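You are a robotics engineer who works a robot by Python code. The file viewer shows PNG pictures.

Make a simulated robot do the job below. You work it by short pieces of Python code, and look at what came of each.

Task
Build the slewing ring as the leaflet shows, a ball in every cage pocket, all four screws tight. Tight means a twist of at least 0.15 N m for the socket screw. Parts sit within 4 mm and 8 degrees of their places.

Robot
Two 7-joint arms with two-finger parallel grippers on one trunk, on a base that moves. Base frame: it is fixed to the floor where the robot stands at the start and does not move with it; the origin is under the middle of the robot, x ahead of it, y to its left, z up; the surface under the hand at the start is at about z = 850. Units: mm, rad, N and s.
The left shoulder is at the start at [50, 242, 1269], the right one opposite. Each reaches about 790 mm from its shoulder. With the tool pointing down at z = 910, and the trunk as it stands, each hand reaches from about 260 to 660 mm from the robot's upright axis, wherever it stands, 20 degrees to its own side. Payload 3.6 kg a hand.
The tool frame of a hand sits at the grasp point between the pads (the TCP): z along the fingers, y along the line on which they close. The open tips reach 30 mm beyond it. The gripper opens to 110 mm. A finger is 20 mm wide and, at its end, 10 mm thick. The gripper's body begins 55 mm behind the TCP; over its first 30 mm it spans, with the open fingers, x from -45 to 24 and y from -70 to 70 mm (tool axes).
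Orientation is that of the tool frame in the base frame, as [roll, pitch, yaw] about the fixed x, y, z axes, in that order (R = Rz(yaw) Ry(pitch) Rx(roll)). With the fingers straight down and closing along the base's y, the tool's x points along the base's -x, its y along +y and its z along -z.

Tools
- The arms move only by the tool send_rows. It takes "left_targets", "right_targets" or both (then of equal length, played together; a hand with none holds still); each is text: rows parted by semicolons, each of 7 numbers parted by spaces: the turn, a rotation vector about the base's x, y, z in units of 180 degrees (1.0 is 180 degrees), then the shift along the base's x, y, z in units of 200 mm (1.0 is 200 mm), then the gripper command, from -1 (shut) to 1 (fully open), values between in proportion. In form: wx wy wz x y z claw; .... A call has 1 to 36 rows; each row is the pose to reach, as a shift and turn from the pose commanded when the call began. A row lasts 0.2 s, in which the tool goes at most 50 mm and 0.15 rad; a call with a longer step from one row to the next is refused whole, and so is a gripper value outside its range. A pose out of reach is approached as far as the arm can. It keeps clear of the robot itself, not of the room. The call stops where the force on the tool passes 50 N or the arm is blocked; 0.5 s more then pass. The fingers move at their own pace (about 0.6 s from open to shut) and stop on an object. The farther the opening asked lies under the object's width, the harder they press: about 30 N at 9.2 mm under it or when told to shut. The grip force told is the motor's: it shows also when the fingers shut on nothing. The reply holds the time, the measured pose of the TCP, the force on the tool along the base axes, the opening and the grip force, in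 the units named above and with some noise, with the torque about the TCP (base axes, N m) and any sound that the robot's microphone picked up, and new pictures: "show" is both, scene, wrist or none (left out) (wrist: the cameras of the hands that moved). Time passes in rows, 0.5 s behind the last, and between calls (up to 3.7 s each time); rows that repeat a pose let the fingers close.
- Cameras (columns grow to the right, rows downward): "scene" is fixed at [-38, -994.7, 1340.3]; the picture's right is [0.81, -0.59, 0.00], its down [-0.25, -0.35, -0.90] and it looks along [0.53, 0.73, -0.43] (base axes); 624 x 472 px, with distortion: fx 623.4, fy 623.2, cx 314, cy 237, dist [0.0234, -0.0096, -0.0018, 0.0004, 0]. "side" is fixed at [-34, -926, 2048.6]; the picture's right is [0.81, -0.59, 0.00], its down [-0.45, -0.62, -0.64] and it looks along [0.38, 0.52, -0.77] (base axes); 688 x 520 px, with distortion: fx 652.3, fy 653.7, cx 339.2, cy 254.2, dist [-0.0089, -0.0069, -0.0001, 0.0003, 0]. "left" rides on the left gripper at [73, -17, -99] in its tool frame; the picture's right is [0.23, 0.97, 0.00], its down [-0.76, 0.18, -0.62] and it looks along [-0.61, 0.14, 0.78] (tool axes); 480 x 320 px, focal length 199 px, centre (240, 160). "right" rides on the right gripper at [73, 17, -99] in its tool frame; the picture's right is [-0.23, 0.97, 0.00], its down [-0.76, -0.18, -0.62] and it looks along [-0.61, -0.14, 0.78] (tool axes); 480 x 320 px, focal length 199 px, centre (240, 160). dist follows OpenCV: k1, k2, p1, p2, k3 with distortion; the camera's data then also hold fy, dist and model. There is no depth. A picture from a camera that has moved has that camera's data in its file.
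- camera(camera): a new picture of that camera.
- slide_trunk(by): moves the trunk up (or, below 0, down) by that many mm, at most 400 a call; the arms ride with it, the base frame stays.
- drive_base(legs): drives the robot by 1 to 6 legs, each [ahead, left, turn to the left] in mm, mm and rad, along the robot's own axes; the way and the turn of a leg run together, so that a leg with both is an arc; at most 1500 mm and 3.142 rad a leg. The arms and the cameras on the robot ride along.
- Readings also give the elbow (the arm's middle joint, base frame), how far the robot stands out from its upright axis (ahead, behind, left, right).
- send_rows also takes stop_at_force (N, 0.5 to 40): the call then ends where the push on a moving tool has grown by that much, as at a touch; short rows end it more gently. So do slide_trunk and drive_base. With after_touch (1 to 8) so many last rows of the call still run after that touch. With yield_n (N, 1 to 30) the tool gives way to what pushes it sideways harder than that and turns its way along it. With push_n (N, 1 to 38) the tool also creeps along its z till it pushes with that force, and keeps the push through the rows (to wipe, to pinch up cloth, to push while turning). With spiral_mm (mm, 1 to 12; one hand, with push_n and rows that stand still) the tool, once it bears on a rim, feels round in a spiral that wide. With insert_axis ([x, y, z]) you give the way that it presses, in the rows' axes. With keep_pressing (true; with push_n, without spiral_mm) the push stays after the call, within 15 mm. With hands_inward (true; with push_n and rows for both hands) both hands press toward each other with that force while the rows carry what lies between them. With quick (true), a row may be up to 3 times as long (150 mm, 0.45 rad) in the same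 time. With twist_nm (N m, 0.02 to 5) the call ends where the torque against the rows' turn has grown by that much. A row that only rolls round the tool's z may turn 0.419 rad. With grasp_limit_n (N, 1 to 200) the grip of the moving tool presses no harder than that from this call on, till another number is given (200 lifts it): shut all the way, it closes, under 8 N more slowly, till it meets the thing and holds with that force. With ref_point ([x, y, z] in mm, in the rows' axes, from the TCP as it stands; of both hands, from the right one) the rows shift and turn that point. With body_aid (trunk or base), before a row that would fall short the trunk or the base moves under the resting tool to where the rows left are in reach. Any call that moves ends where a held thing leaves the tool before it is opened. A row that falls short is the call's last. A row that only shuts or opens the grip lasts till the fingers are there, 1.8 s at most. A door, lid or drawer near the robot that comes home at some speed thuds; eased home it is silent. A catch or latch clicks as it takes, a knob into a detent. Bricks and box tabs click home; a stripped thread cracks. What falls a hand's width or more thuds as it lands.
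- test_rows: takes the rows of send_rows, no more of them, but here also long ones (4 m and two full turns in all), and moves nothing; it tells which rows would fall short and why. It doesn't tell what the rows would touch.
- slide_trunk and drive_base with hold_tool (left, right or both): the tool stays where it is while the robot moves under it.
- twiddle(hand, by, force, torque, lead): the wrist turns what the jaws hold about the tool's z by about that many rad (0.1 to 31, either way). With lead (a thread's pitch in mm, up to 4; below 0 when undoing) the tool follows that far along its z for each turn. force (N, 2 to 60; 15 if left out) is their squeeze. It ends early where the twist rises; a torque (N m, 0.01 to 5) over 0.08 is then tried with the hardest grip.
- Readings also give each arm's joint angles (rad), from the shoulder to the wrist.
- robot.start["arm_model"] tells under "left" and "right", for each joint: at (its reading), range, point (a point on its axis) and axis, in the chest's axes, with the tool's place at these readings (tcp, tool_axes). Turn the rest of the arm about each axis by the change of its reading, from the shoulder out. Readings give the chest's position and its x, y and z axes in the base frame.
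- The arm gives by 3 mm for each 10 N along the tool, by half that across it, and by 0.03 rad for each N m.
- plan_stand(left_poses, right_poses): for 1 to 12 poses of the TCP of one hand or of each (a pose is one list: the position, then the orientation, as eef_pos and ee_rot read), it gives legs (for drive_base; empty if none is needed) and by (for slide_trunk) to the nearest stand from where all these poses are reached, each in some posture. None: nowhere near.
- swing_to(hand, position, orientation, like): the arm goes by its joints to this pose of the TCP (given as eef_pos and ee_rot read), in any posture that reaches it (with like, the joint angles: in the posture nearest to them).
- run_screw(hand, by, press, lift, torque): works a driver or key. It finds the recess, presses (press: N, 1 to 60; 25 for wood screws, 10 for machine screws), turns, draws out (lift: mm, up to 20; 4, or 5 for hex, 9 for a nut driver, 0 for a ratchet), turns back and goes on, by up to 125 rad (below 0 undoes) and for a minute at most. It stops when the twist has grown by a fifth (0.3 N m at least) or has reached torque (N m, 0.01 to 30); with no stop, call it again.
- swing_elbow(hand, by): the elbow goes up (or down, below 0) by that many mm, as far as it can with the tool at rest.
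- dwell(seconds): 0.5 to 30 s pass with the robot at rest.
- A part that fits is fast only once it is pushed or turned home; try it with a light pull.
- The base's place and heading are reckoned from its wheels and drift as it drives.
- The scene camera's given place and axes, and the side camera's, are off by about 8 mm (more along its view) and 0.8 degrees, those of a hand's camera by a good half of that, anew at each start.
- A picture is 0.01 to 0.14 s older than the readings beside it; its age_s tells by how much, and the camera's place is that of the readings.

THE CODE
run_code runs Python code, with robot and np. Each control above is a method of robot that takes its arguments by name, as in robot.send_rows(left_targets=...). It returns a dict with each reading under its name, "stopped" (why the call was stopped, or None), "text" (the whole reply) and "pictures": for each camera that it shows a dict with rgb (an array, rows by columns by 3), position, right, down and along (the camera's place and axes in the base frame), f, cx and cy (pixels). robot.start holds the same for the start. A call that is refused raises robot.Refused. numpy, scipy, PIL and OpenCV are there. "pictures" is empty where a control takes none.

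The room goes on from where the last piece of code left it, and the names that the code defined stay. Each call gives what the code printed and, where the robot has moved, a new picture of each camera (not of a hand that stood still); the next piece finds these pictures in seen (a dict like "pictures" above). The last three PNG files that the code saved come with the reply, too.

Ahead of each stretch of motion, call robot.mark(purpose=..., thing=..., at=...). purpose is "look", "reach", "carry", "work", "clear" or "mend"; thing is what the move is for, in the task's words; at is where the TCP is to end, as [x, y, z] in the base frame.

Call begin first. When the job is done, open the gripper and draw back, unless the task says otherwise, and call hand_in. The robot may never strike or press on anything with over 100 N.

Request:
begin()

```text
The code runs in /workdir/runs/start0.
clock: 0.0
left_eef_pos: [410.4, -36.0, 1181.5]
left_ee_rot: [-3.141, 0.0, 3.141]
left_wrist_force: [-0.5, 0.1, 0.2]
left_moment: [-0.02, 0.02, 0.0]
left_finger_gap: 110.0
left_grasp_force: 0.0
left_joint angles: [2.054, 0.103, -1.719, 1.573, -1.723, 1.778, -2.274]
left_elbow: [340.7, 244.3, 1388.2]
right_eef_pos: [334.5, -461.7, 1204.6]
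right_ee_rot: [-3.139, -0.001, -3.14]
right_wrist_force: [-0.5, 0.6, 0.0]
right_moment: [0.01, 0.02, 0.01]
right_finger_gap: 109.8
right_grasp_force: 0.1
right_joint angles: [0.946, 1.508, -0.403, 1.972, 2.861, -2.691, 1.611]
right_elbow: [91.5, -552.2, 1267.0]
trunk travel left (down, up): [-384.0, 379.0]
robot x, y, heading: [-0.7, 1.0, 0.005]
stands out: [470.0, 270.0, 308.0, 617.0]
chest position: [30.0, -0.2, 1270.0]
chest axes: [[0.9965, 0.0, -0.0831], [0.0, 1.0, 0.0002], [0.0831, -0.0002, 0.9965]]
at 0 s; pictures: scene, right, left, side
```

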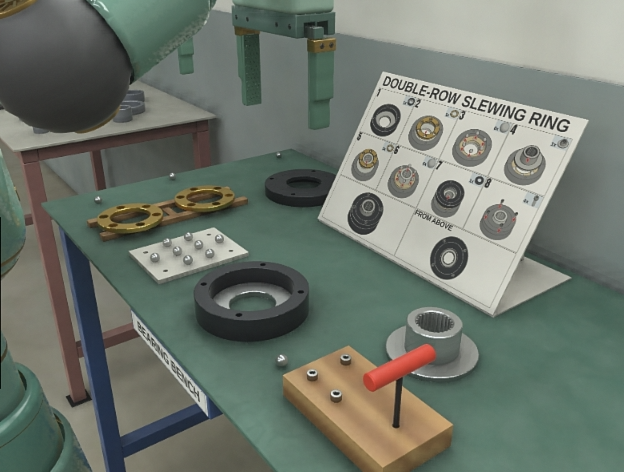

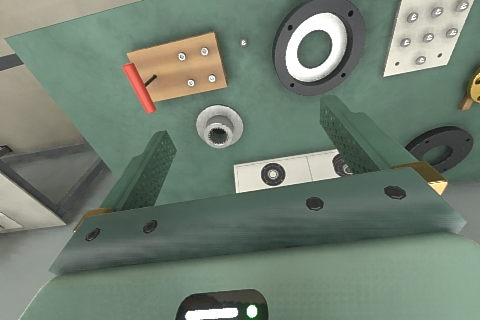

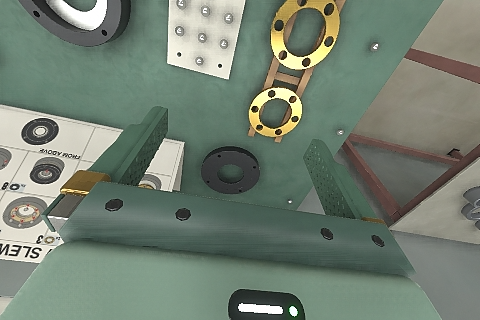

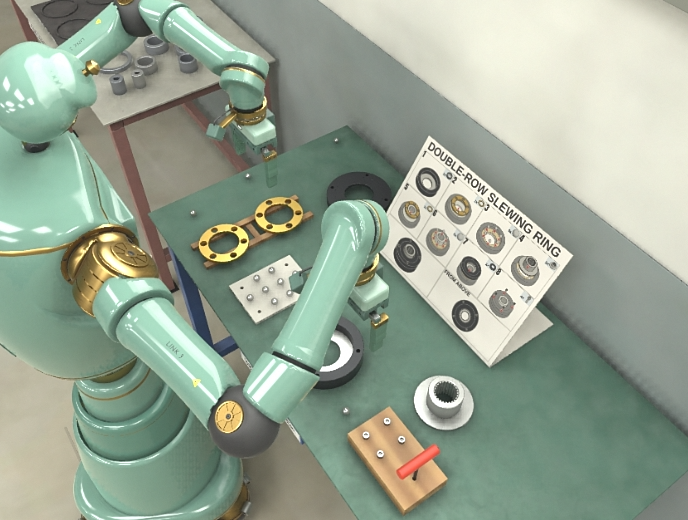

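```python
import numpy as np, cv2, os
from PIL import Image
st=robot.start
print(st.keys())
print(st['text'])
for k,p in st['pictures'].items():
    print(k,{a:(b if a!='rgb' else b.shape) for a,b in p.items()})
print(st['arm_model'])
def crop(img,x0,y0,x1,y1,s,name):
    im=Image.fromarray(img[y0:y1,x0:x1]).resize((int((x1-x0)*s),int((y1-y0)*s)),Image.LANCZOS); im.save(name)
crop(st['pictures']['scene']['rgb'],310,60,600,320,4,'a.png')
crop(st['pictures']['side']['rgb'],370,125,590,370,4.5,'b.png')
print(os.listdir('.'))
```

```text
dict_keys(['stopped', 'text', 'clock', 'left_eef_pos', 'left_ee_rot', 'left_wrist_force', 'left_moment', 'left_finger_gap', 'left_grasp_force', 'left_joint angles', 'left_elbow', 'right_eef_pos', 'right_ee_rot', 'right_wrist_force', 'right_moment', 'right_finger_gap', 'right_grasp_force', 'right_joint angles', 'right_elbow', 'trunk travel left (down, up)', 'robot x, y, heading', 'stands out', 'chest position', 'chest axes', 'pictures', 'arm_model'])
clock: 0.0
left_eef_pos: [410.4, -36.0, 1181.5]
left_ee_rot: [-3.141, 0.0, 3.141]
left_wrist_force: [-0.5, 0.1, 0.2]
left_moment: [-0.02, 0.02, 0.0]
left_finger_gap: 110.0
left_grasp_force: 0.0
left_joint angles: [2.054, 0.103, -1.719, 1.573, -1.723, 1.778, -2.274]
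left_elbow: [340.7, 244.3, 1388.2]
right_eef_pos: [334.5, -461.7, 1204.6]
right_ee_rot: [-3.139, -0.001, -3.14]
right_wrist_force: [-0.5, 0.6, 0.0]
right_moment: [0.01, 0.02, 0.01]
right_finger_gap: 109.8
right_grasp_force: 0.1
right_joint angles: [0.946, 1.508, -0.403, 1.972, 2.861, -2.691, 1.611]
right_elbow: [91.5, -552.2, 1267.0]
trunk travel left (down, up): [-384.0, 379.0]
robot x, y, heading: [-0.7, 1.0, 0.005]
stands out: [470.0, 270.0, 308.0, 617.0]
chest position: [30.0, -0.2, 1270.0]
chest axes: [[0.9965, 0.0, -0.0831], [0.0, 1.0, 0.0002], [0.0831, -0.0002, 0.9965]]
scene {'position': array([ -38. , -994.7, 1340.3]), 'right': array([ 0.8058, -0.5923,  0.    ]), 'down': array([-0.2544, -0.3461, -0.9031]), 'along': array([ 0.5348,  0.7276, -0.4295]), 'f': 623.4, 'cx': 314.0, 'cy': 237.0, 'fy': 623.2, 'dist': array([ 0.0234, -0.0096, -0.0018,  0.0004,  0.    ]), 'model': 'radial', 'age_s': 0.035, 'rgb': (472, 624, 3)}
right {'position': array([ 260.1, -442.9, 1303.4]), 'right': array([ 0.2246,  0.9745, -0.0025]), 'down': array([ 0.762 , -0.174 ,  0.6238]), 'along': array([ 0.6074, -0.142 , -0.7816]), 'f': 198.7, 'cx': 240.0, 'cy': 160.0, 'age_s': 0.024, 'rgb': (320, 480, 3)}
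left {'position': array([ 336.1,  -52.6, 1280.3]), 'right': array([-0.2275,  0.9738,  0.0012]), 'down': array([0.762 , 0.1773, 0.6229]), 'along': array([ 0.6064,  0.1426, -0.7823]), 'f': 198.7, 'cx': 240.0, 'cy': 160.0, 'age_s': 0.045, 'rgb': (320, 480, 3)}
side {'position': array([ -34. , -926. , 2048.6]), 'right': array([ 0.8053, -0.5929,  0.    ]), 'down': array([-0.4537, -0.6162, -0.6438]), 'along': array([ 0.3817,  0.5184, -0.7652]), 'f': 652.3, 'cx': 339.2, 'cy': 254.2, 'fy': 653.7, 'dist': array([-0.0089, -0.0069, -0.0001,  0.0003,  0.    ]), 'model': 'radial', 'age_s': 0.028, 'rgb': (520, 688, 3)}
{'left': {'at': [2.05513, 0.10385, -1.71845, 1.57237, -1.72212, 1.77762, -2.27434], 'range': [[-1.15192, 2.96706], [-0.40143, 2.56563], [-2.56563, 2.56563], [0.03491, 2.51327], [-2.86234, 2.86234], [-2.86234, 2.86234], [-3.00197, 3.00197]], 'point': [[19.5, 174.0, 0.2], [19.5, 242.0, 0.2], [101.8, 251.7, 43.5], [298.7, 245.7, 142.3], [338.9, 158.0, 148.2], [369.8, -34.7, 132.0], [374.4, -34.8, 77.1]], 'axis': [[0.0, -1.0, 0.0002], [-0.4659, 0.0002, 0.8848], [-0.8801, -0.1037, -0.4634], [0.4473, 0.1462, -0.8823], [-0.1579, 0.984, 0.083], [0.6162, 0.5605, 0.5533], [-0.0834, 0.0003, 0.9965]], 'slides': [False, False, False, False, False, False, False], 'tcp': [385.7, -34.8, -57.4], 'tool_axes': [[-0.9965, -0.0002, -0.0834], [-0.0002, 1.0, -0.0003], [0.0834, -0.0003, -0.9965]]}, 'right': {'at': [0.94527, 1.50727, -0.40352, 1.97135, 2.8599, -2.6913, 1.61129], 'range': [[-1.15192, 2.96706], [-0.40143, 2.56563], [-2.56563, 2.56563], [0.03491, 2.51327], [-2.86234, 2.86234], [-2.86234, 2.86234], [-3.00197, 3.00197]], 'point': [[19.5, -173.4, 0.3], [19.5, -241.4, 0.3], [24.3, -334.8, -3.2], [60.5, -552.1, 3.8], [142.4, -540.6, 53.9], [292.8, -459.9, 149.8], [297.4, -460.0, 95.0]],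 'axis': [[0.0, -1.0, 0.0002], [-0.5852, -0.0002, -0.8109], [0.0515, -0.998, -0.0369], [-0.5145, -0.0582, 0.8555], [0.7681, 0.4122, 0.49], [0.9039, 0.0357, -0.4263], [0.0835, -0.0019, -0.9965]], 'slides': [False, False, False, False, False, False, False], 'tcp': [308.7, -460.2, -39.5], 'tool_axes': [[-0.9965, -0.0019, -0.0835], [-0.0017, 1.0, -0.002], [0.0835, -0.0019, -0.9965]]}}
['now.json', '.link', '.new', 'a.png', '.mark', '.shown', 'printed.txt', 'pics', 'b.png']
at 0 s; pictures: a.png, b.png
```

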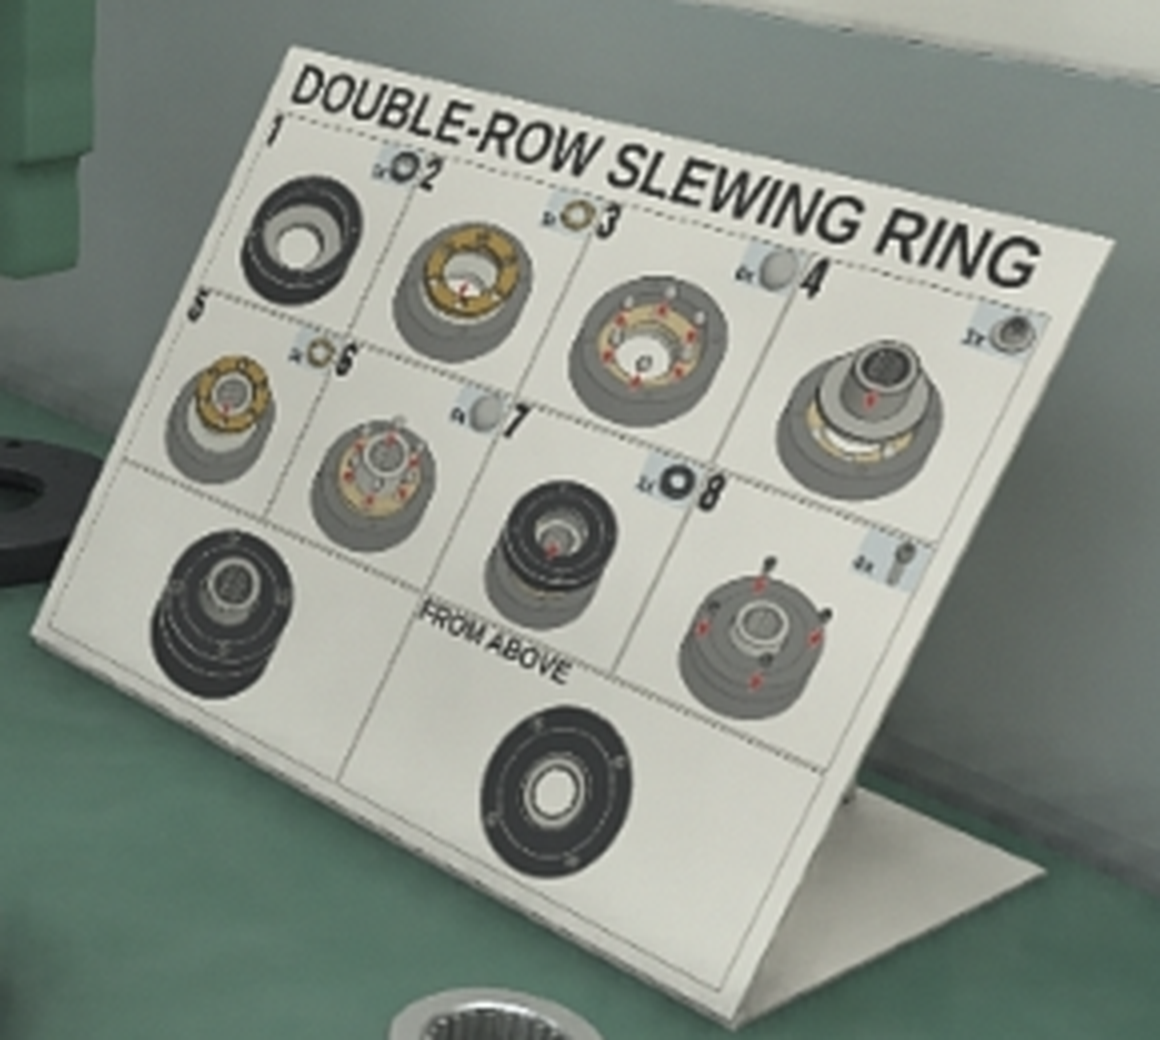

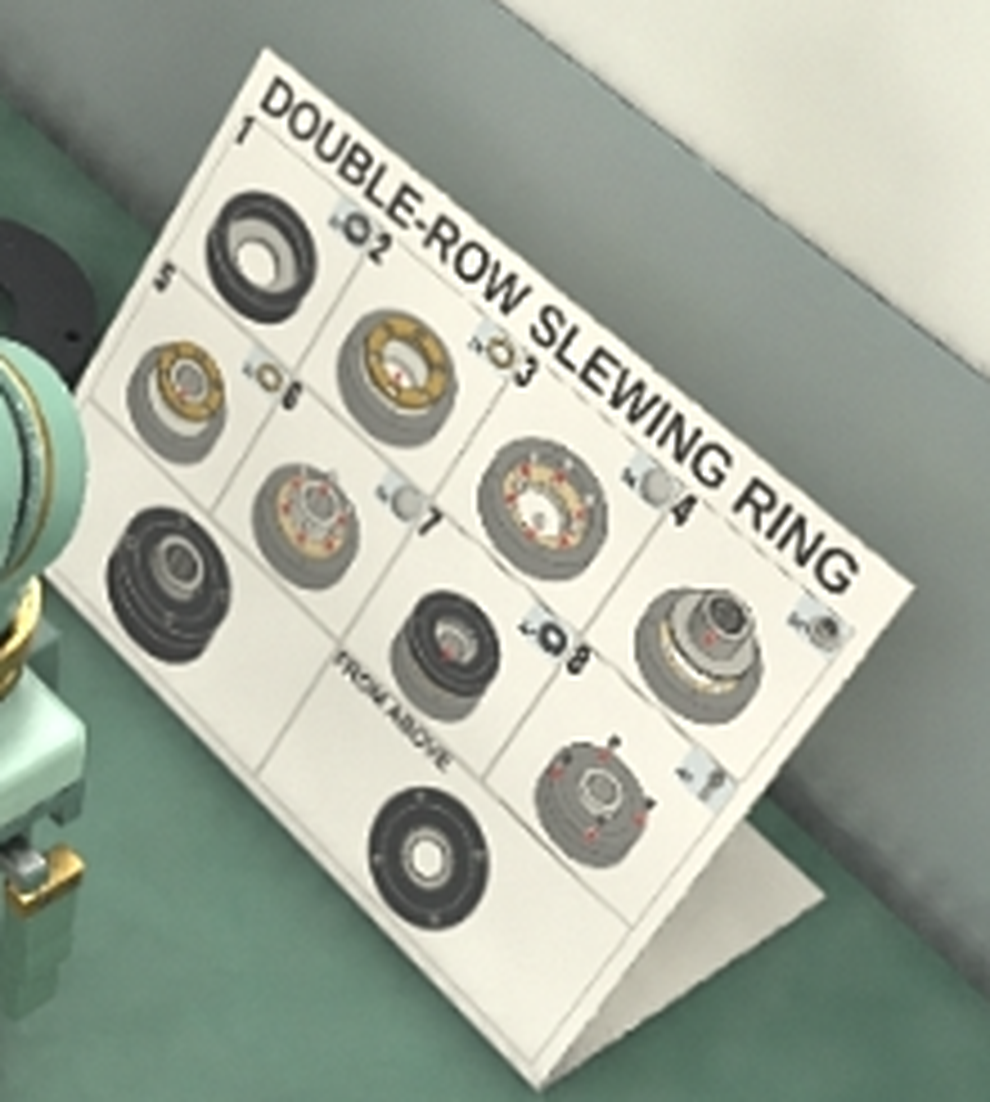

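```python
def avg(cam,n=8):
    acc=[]
    for i in range(n):
        r=robot.camera(camera=cam)
        p=r['pictures'][cam]
        acc.append(p['rgb'].astype(np.float32))
    q=dict(p); q['rgb']=np.clip(np.mean(acc,0)+.5,0,255).astype(np.uint8); q['f32']=np.mean(acc,0)
    return q
P0={c:avg(c) for c in ['scene','side','left','right']}
print(robot.camera(camera='left')['text'])
def rect(img,pts,W,H,name):
    M=cv2.getPerspectiveTransform(np.float32(pts),np.float32([[0,0],[W,0],[W,H],[0,H]]))
    o=cv2.warpPerspective(img,M,(W,H),flags=cv2.INTER_CUBIC); Image.fromarray(o).save(name)
rect(P0['scene']['rgb'],[[310+290/4,60+45/4],[310+1117/4,60+240/4],[310+733/4,60+1028/4],[310+30/4,60+637/4]],1400,1050,'a.png')
crop(P0['scene']['rgb'],70,130,350,350,5,'b.png')
crop(P0['scene']['rgb'],260,280,500,472,5,'c.png')
```

```text
taken
at 0 s; pictures: a.png, b.png, c.png
```

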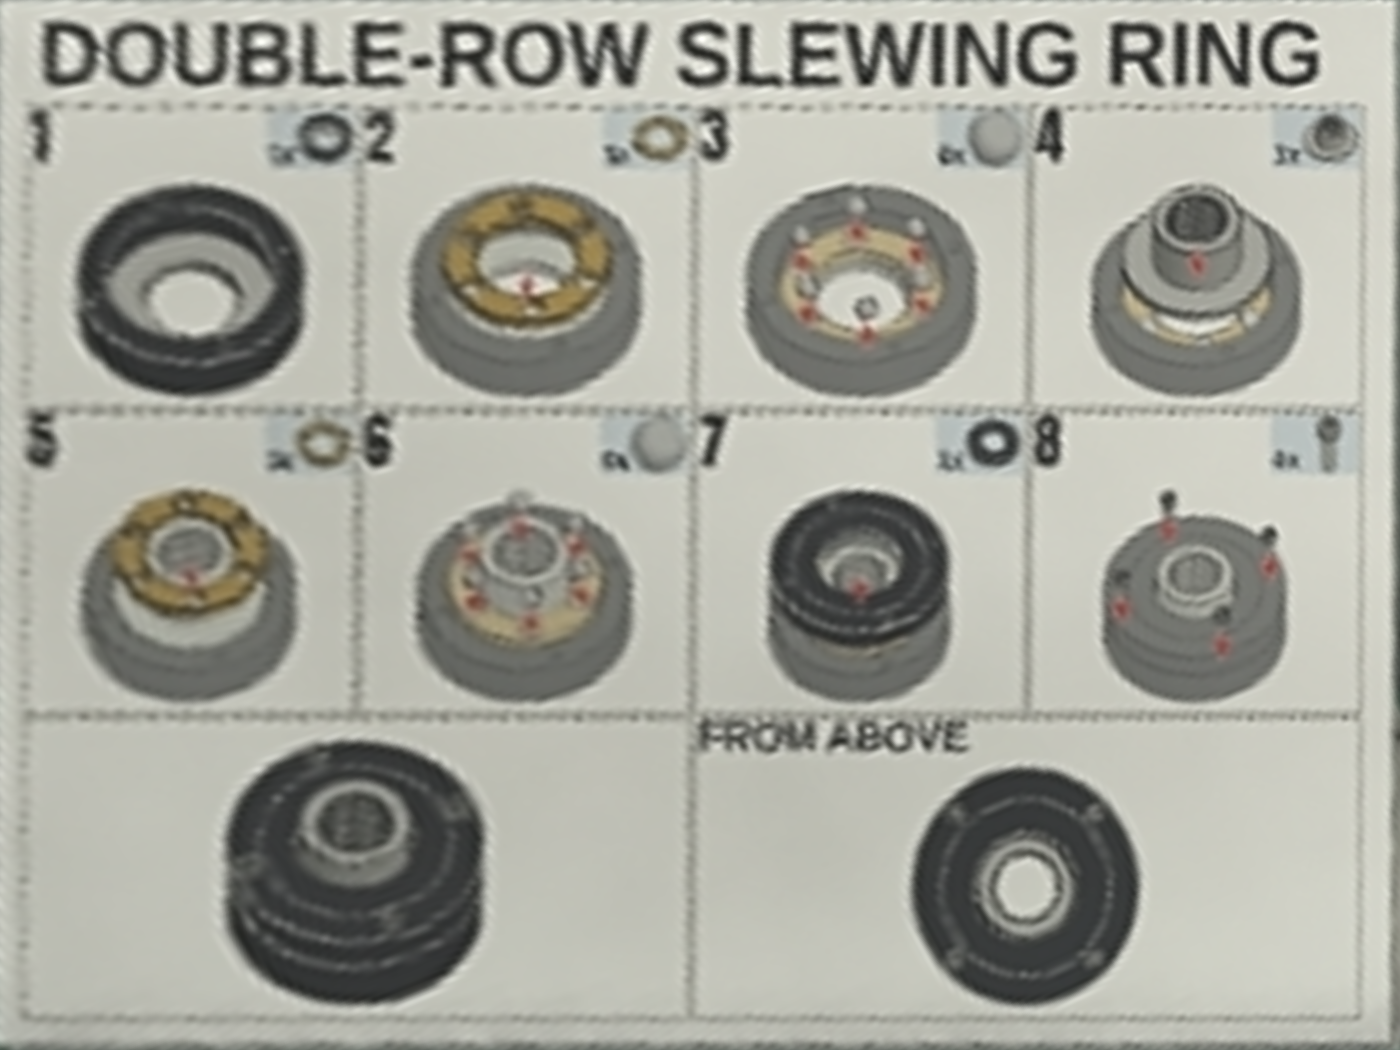

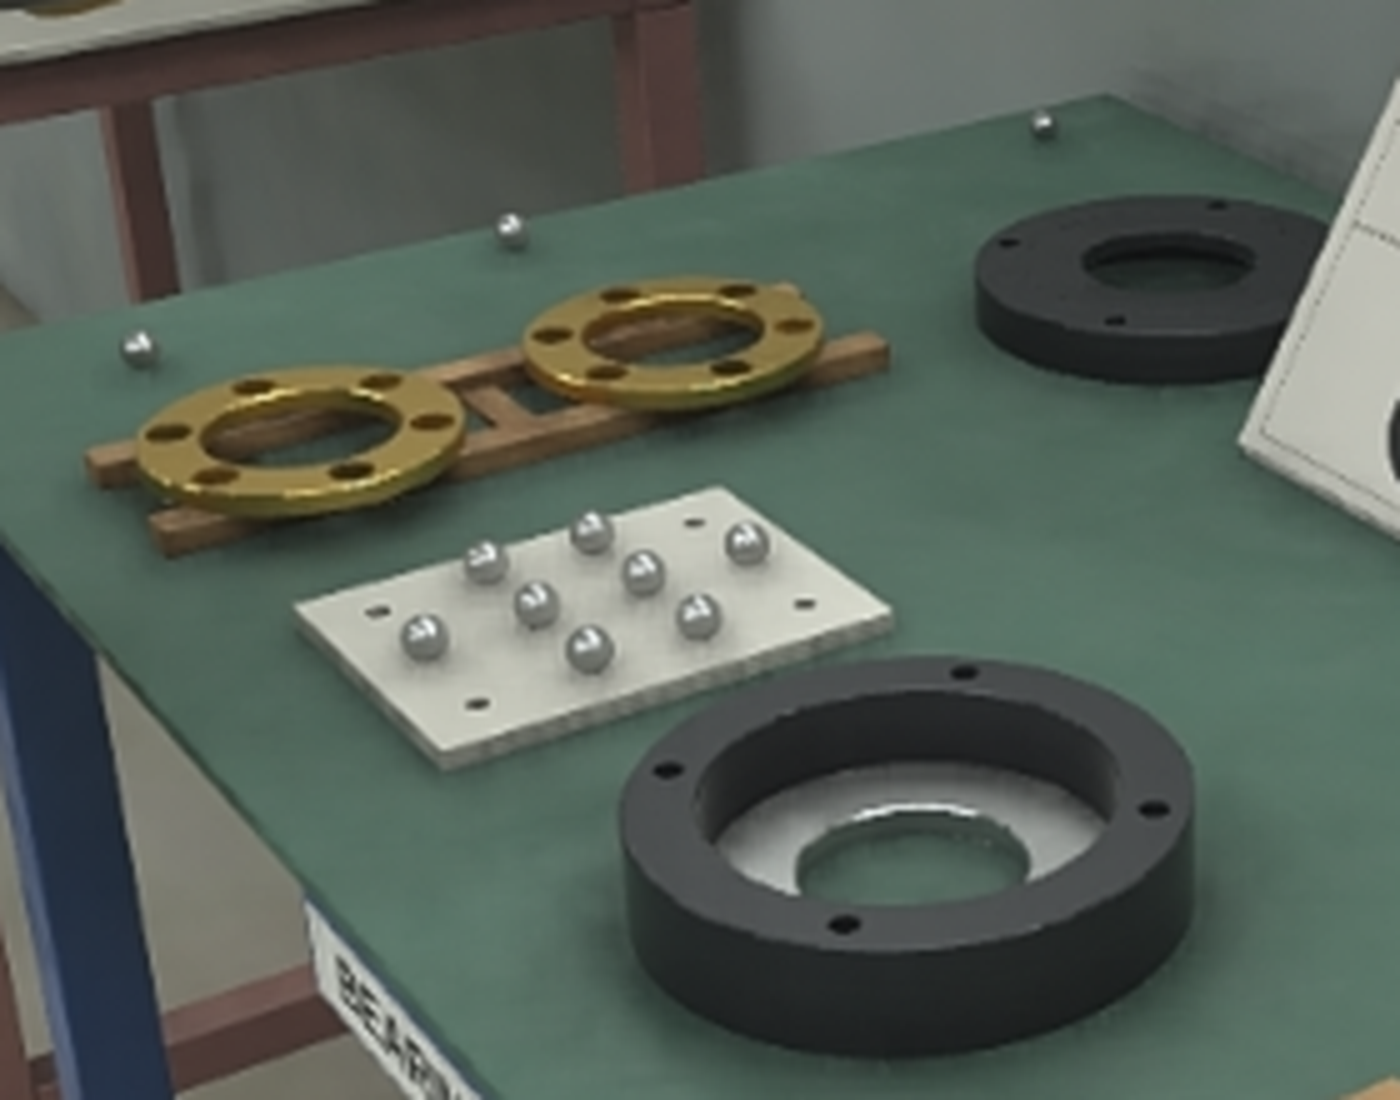

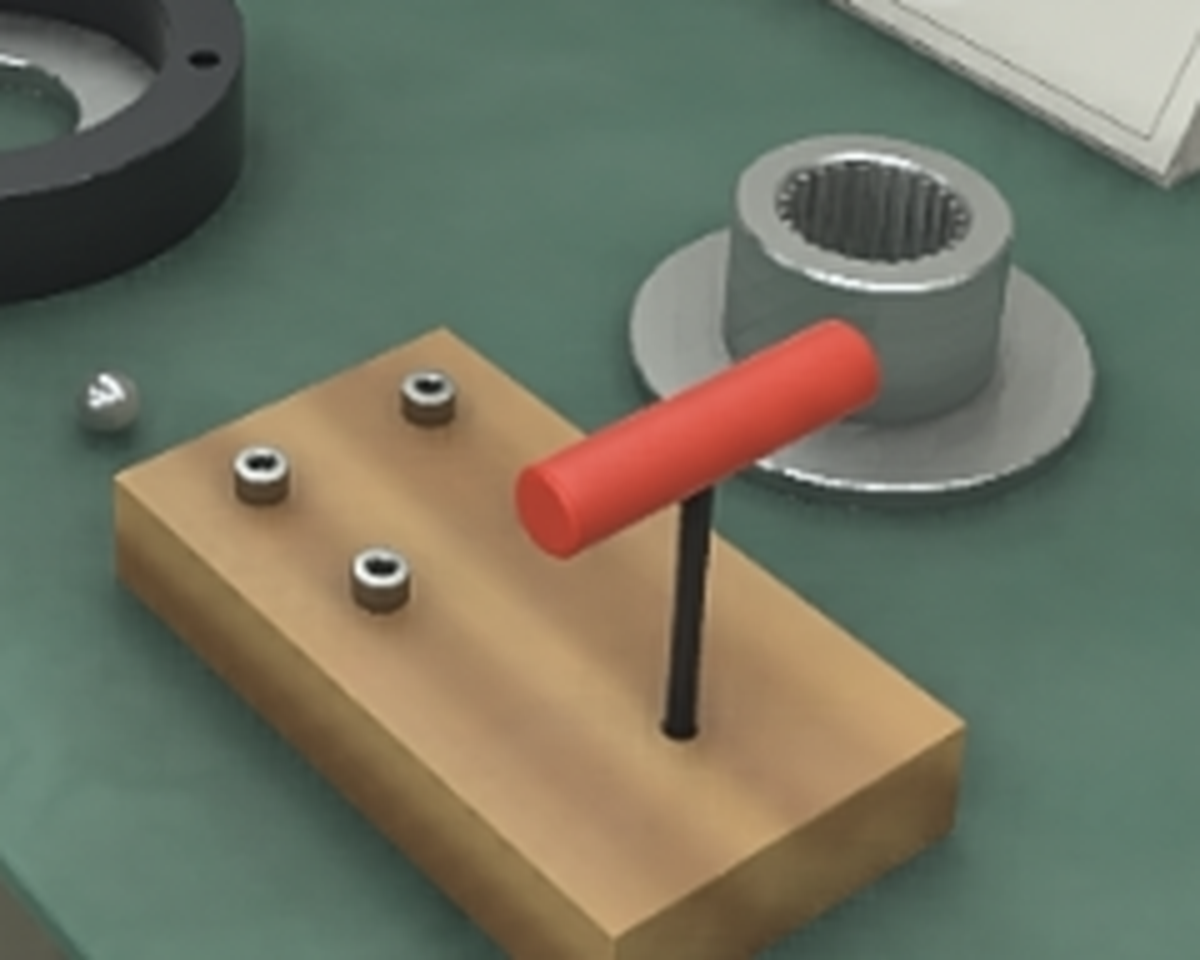

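```python
crop(P0['side']['rgb'],140,110,420,400,4.5,'a.png')
crop(P0['right']['rgb'],110,0,480,200,4,'b.png')
crop(P0['left']['rgb'],0,0,400,230,3.6,'c.png')
```

```text
at 0 s; pictures: a.png, b.png, c.png
```

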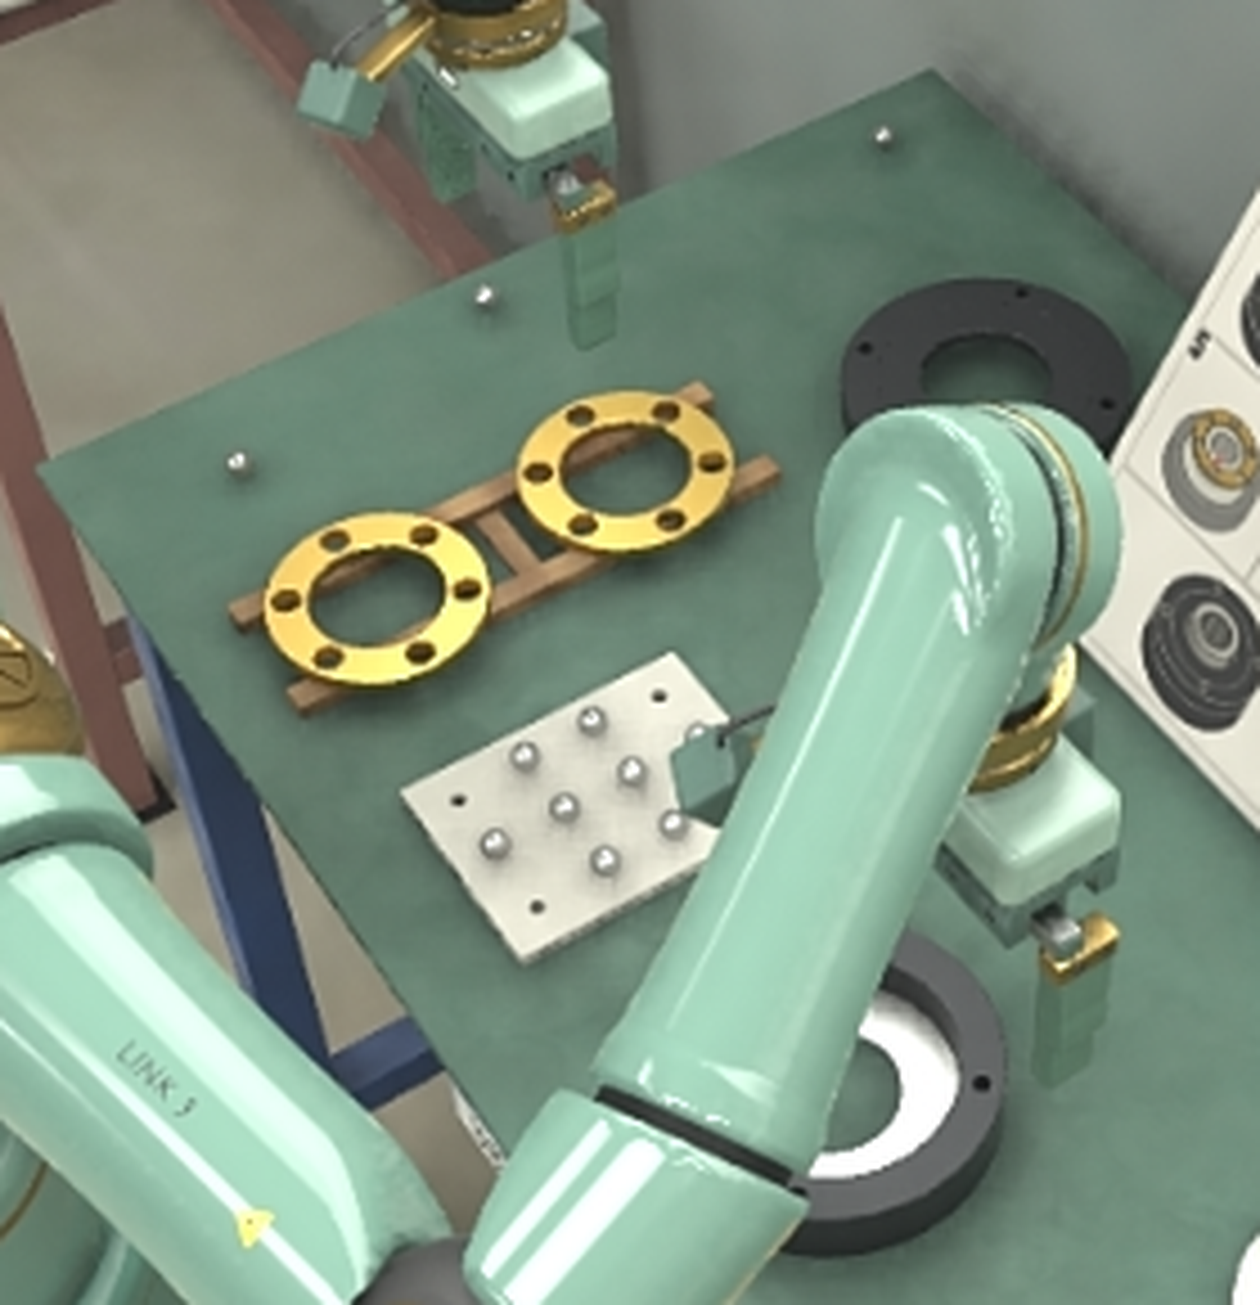

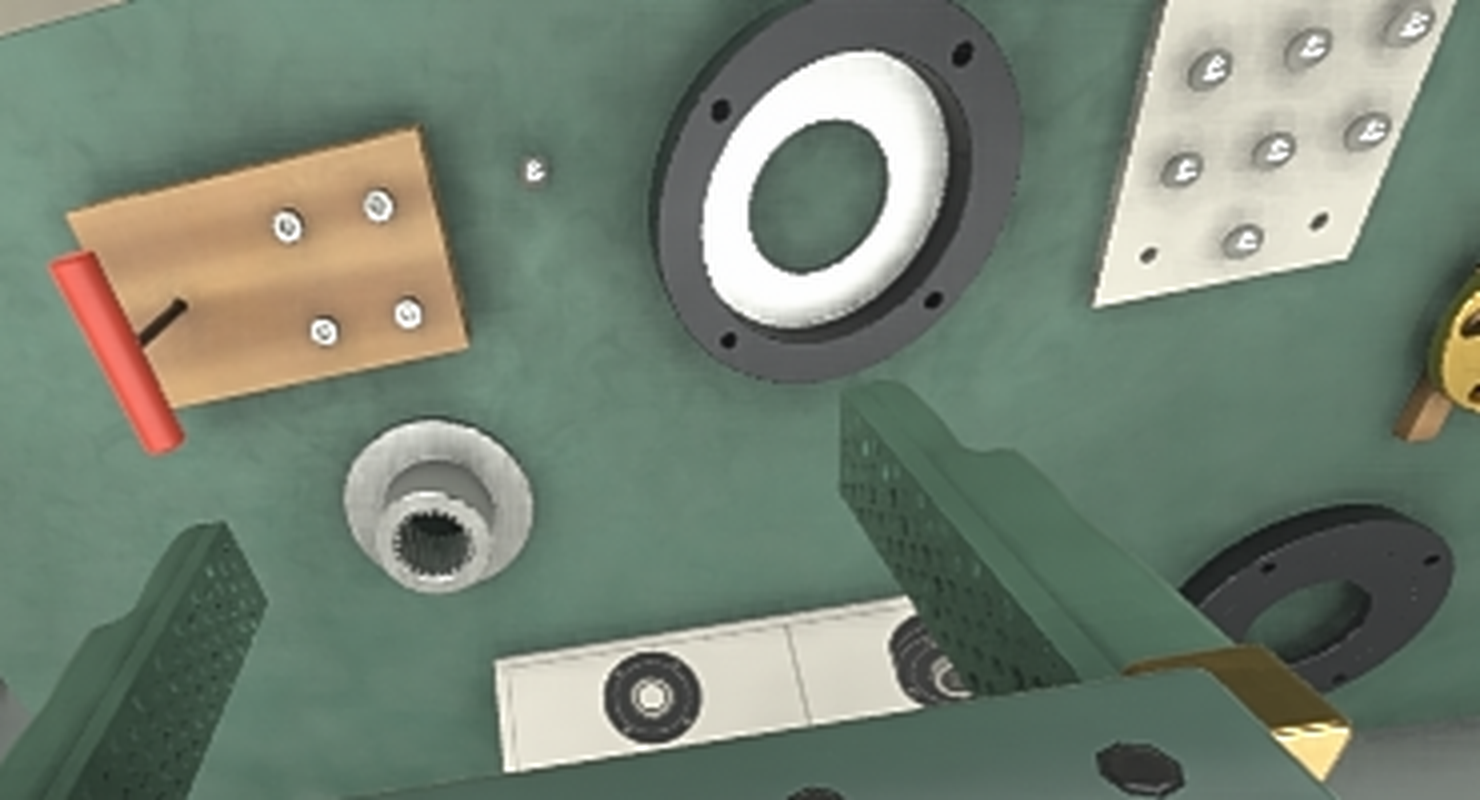

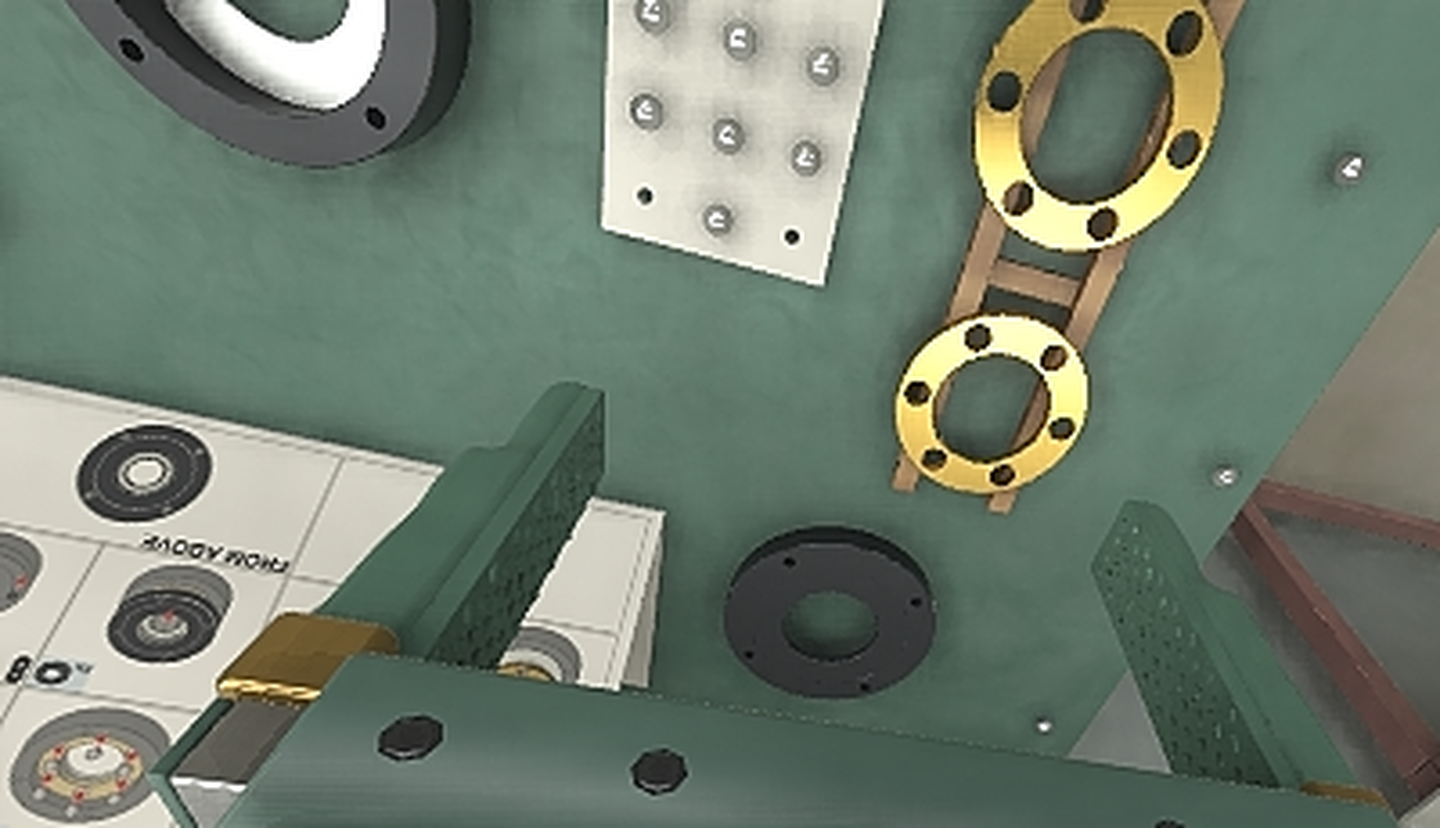

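```python
from scipy.spatial.transform import Rotation as Rot
from scipy.optimize import least_squares
obs={}
def add(cam,x0,y0,s,d):
    for k,(u,v) in d.items(): obs[(cam,k)]=np.array([x0+u/s,y0+v/s])
add('scene',70,130,5,dict(L1=(139,350),L2=(511,231),L3=(1044,124),Ta=(424,637),Tb=(486,563),Tc=(591,532),Td=(536,604),Te=(643,572),Tf=(747,543),Tg=(590,649),Th=(698,616),
 th1=(378,610),th2=(694,523),th3=(805,604),th4=(478,704),tc1=(293,606),tc2=(720,486),tc3=(893,608),tc4=(442,753),
 a1=(168,432),a2=(252,386),a3=(382,381),a4=(431,422),a5=(350,470),a6=(215,475),b1=(551,335),b2=(620,295),b3=(737,290),b4=(794,325),b5=(730,367),b6=(607,372),
 h1=(668,770),h2=(964,672),h3=(1154,808),h4=(844,924),c1=(1009,243),c2=(1218,205),c4=(1115,320),tab1=(1105,94),lf1=(1240,441)))
add('scene',260,280,5,dict(L4=(107,402),s1=(262,463),s2=(428,386),s3=(381,567),k1=(116,476),k2=(444,327),k3=(966,722),k4=(614,937),kh=(680,733),hub=(874,210),lf2=(1166,184)))
add('side',140,110,4.5,dict(L1=(238,463),L2=(485,297),L3=(883,136),Ta=(495,844),Tb=(524,757),Tc=(592,720),Td=(564,807),Te=(632,771),Tg=(605,861),Th=(673,822),
 th1=(458,800),th2=(659,696),th4=(537,907),tc1=(400,793),tc2=(673,651),tc4=(522,960),
 a1=(286,600),a2=(335,540),a3=(423,535),a4=(467,588),a5=(420,652),a6=(328,657),b1=(538,472),b2=(580,415),b3=(666,411),b4=(712,461),b5=(670,519),b6=(582,524),
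 h3=(981,1083),c1=(865,348),c2=(1021,292),c3=(1108,404),tab1=(932,68)))
add('right',110,0,4,dict(L4=(534,170),s1=(378,205),s2=(408,313),s3=(288,226),s4=(324,331),k1=(418,126),k2=(468,346),k4=(66,214),kh=(182,303),hub=(434,543),
 h1=(962,53),h2=(934,300),h3=(729,341),h4=(721,110),Tg=(1210,68),Td=(1308,47),Tb=(1410,24),Th=(1182,169),Te=(1273,149),Tc=(1367,131),Tf=(1243,241),th2=(1319,220),th3=(1148,255),tc2=(1349,259),tc3=(1095,306),
 c4=(1269,567),c1=(1431,560),lf2=(495,661)))
add('left',0,0,3.6,dict(L1=(1350,168),L2=(1226,477),L3=(1044,725),Tg=(652,12),Td=(740,39),Tb=(823,65),Th=(646,110),Te=(728,134),Tc=(805,158),Tf=(717,219),th2=(792,237),th3=(645,196),tc2=(824,285),tc3=(602,227),
 a1=(1184,33),a2=(1184,150),a3=(1102,223),a4=(1018,199),a5=(1004,91),b1=(1053,357),b2=(1062,428),b3=(1001,474),b4=(934,459),b5=(917,392),b6=(978,337),c4=(790,562),c1=(916,602),c2=(866,687),c3=(749,654),h2=(375,118),h3=(131,49),lf1=(665,512)))
crop(P0['side']['rgb'],320,350,500,520,7,'a.png')
crop(P0['scene']['rgb'],180,240,330,360,9,'b.png')
```

```text
at 0 s; pictures: a.png, b.png
```

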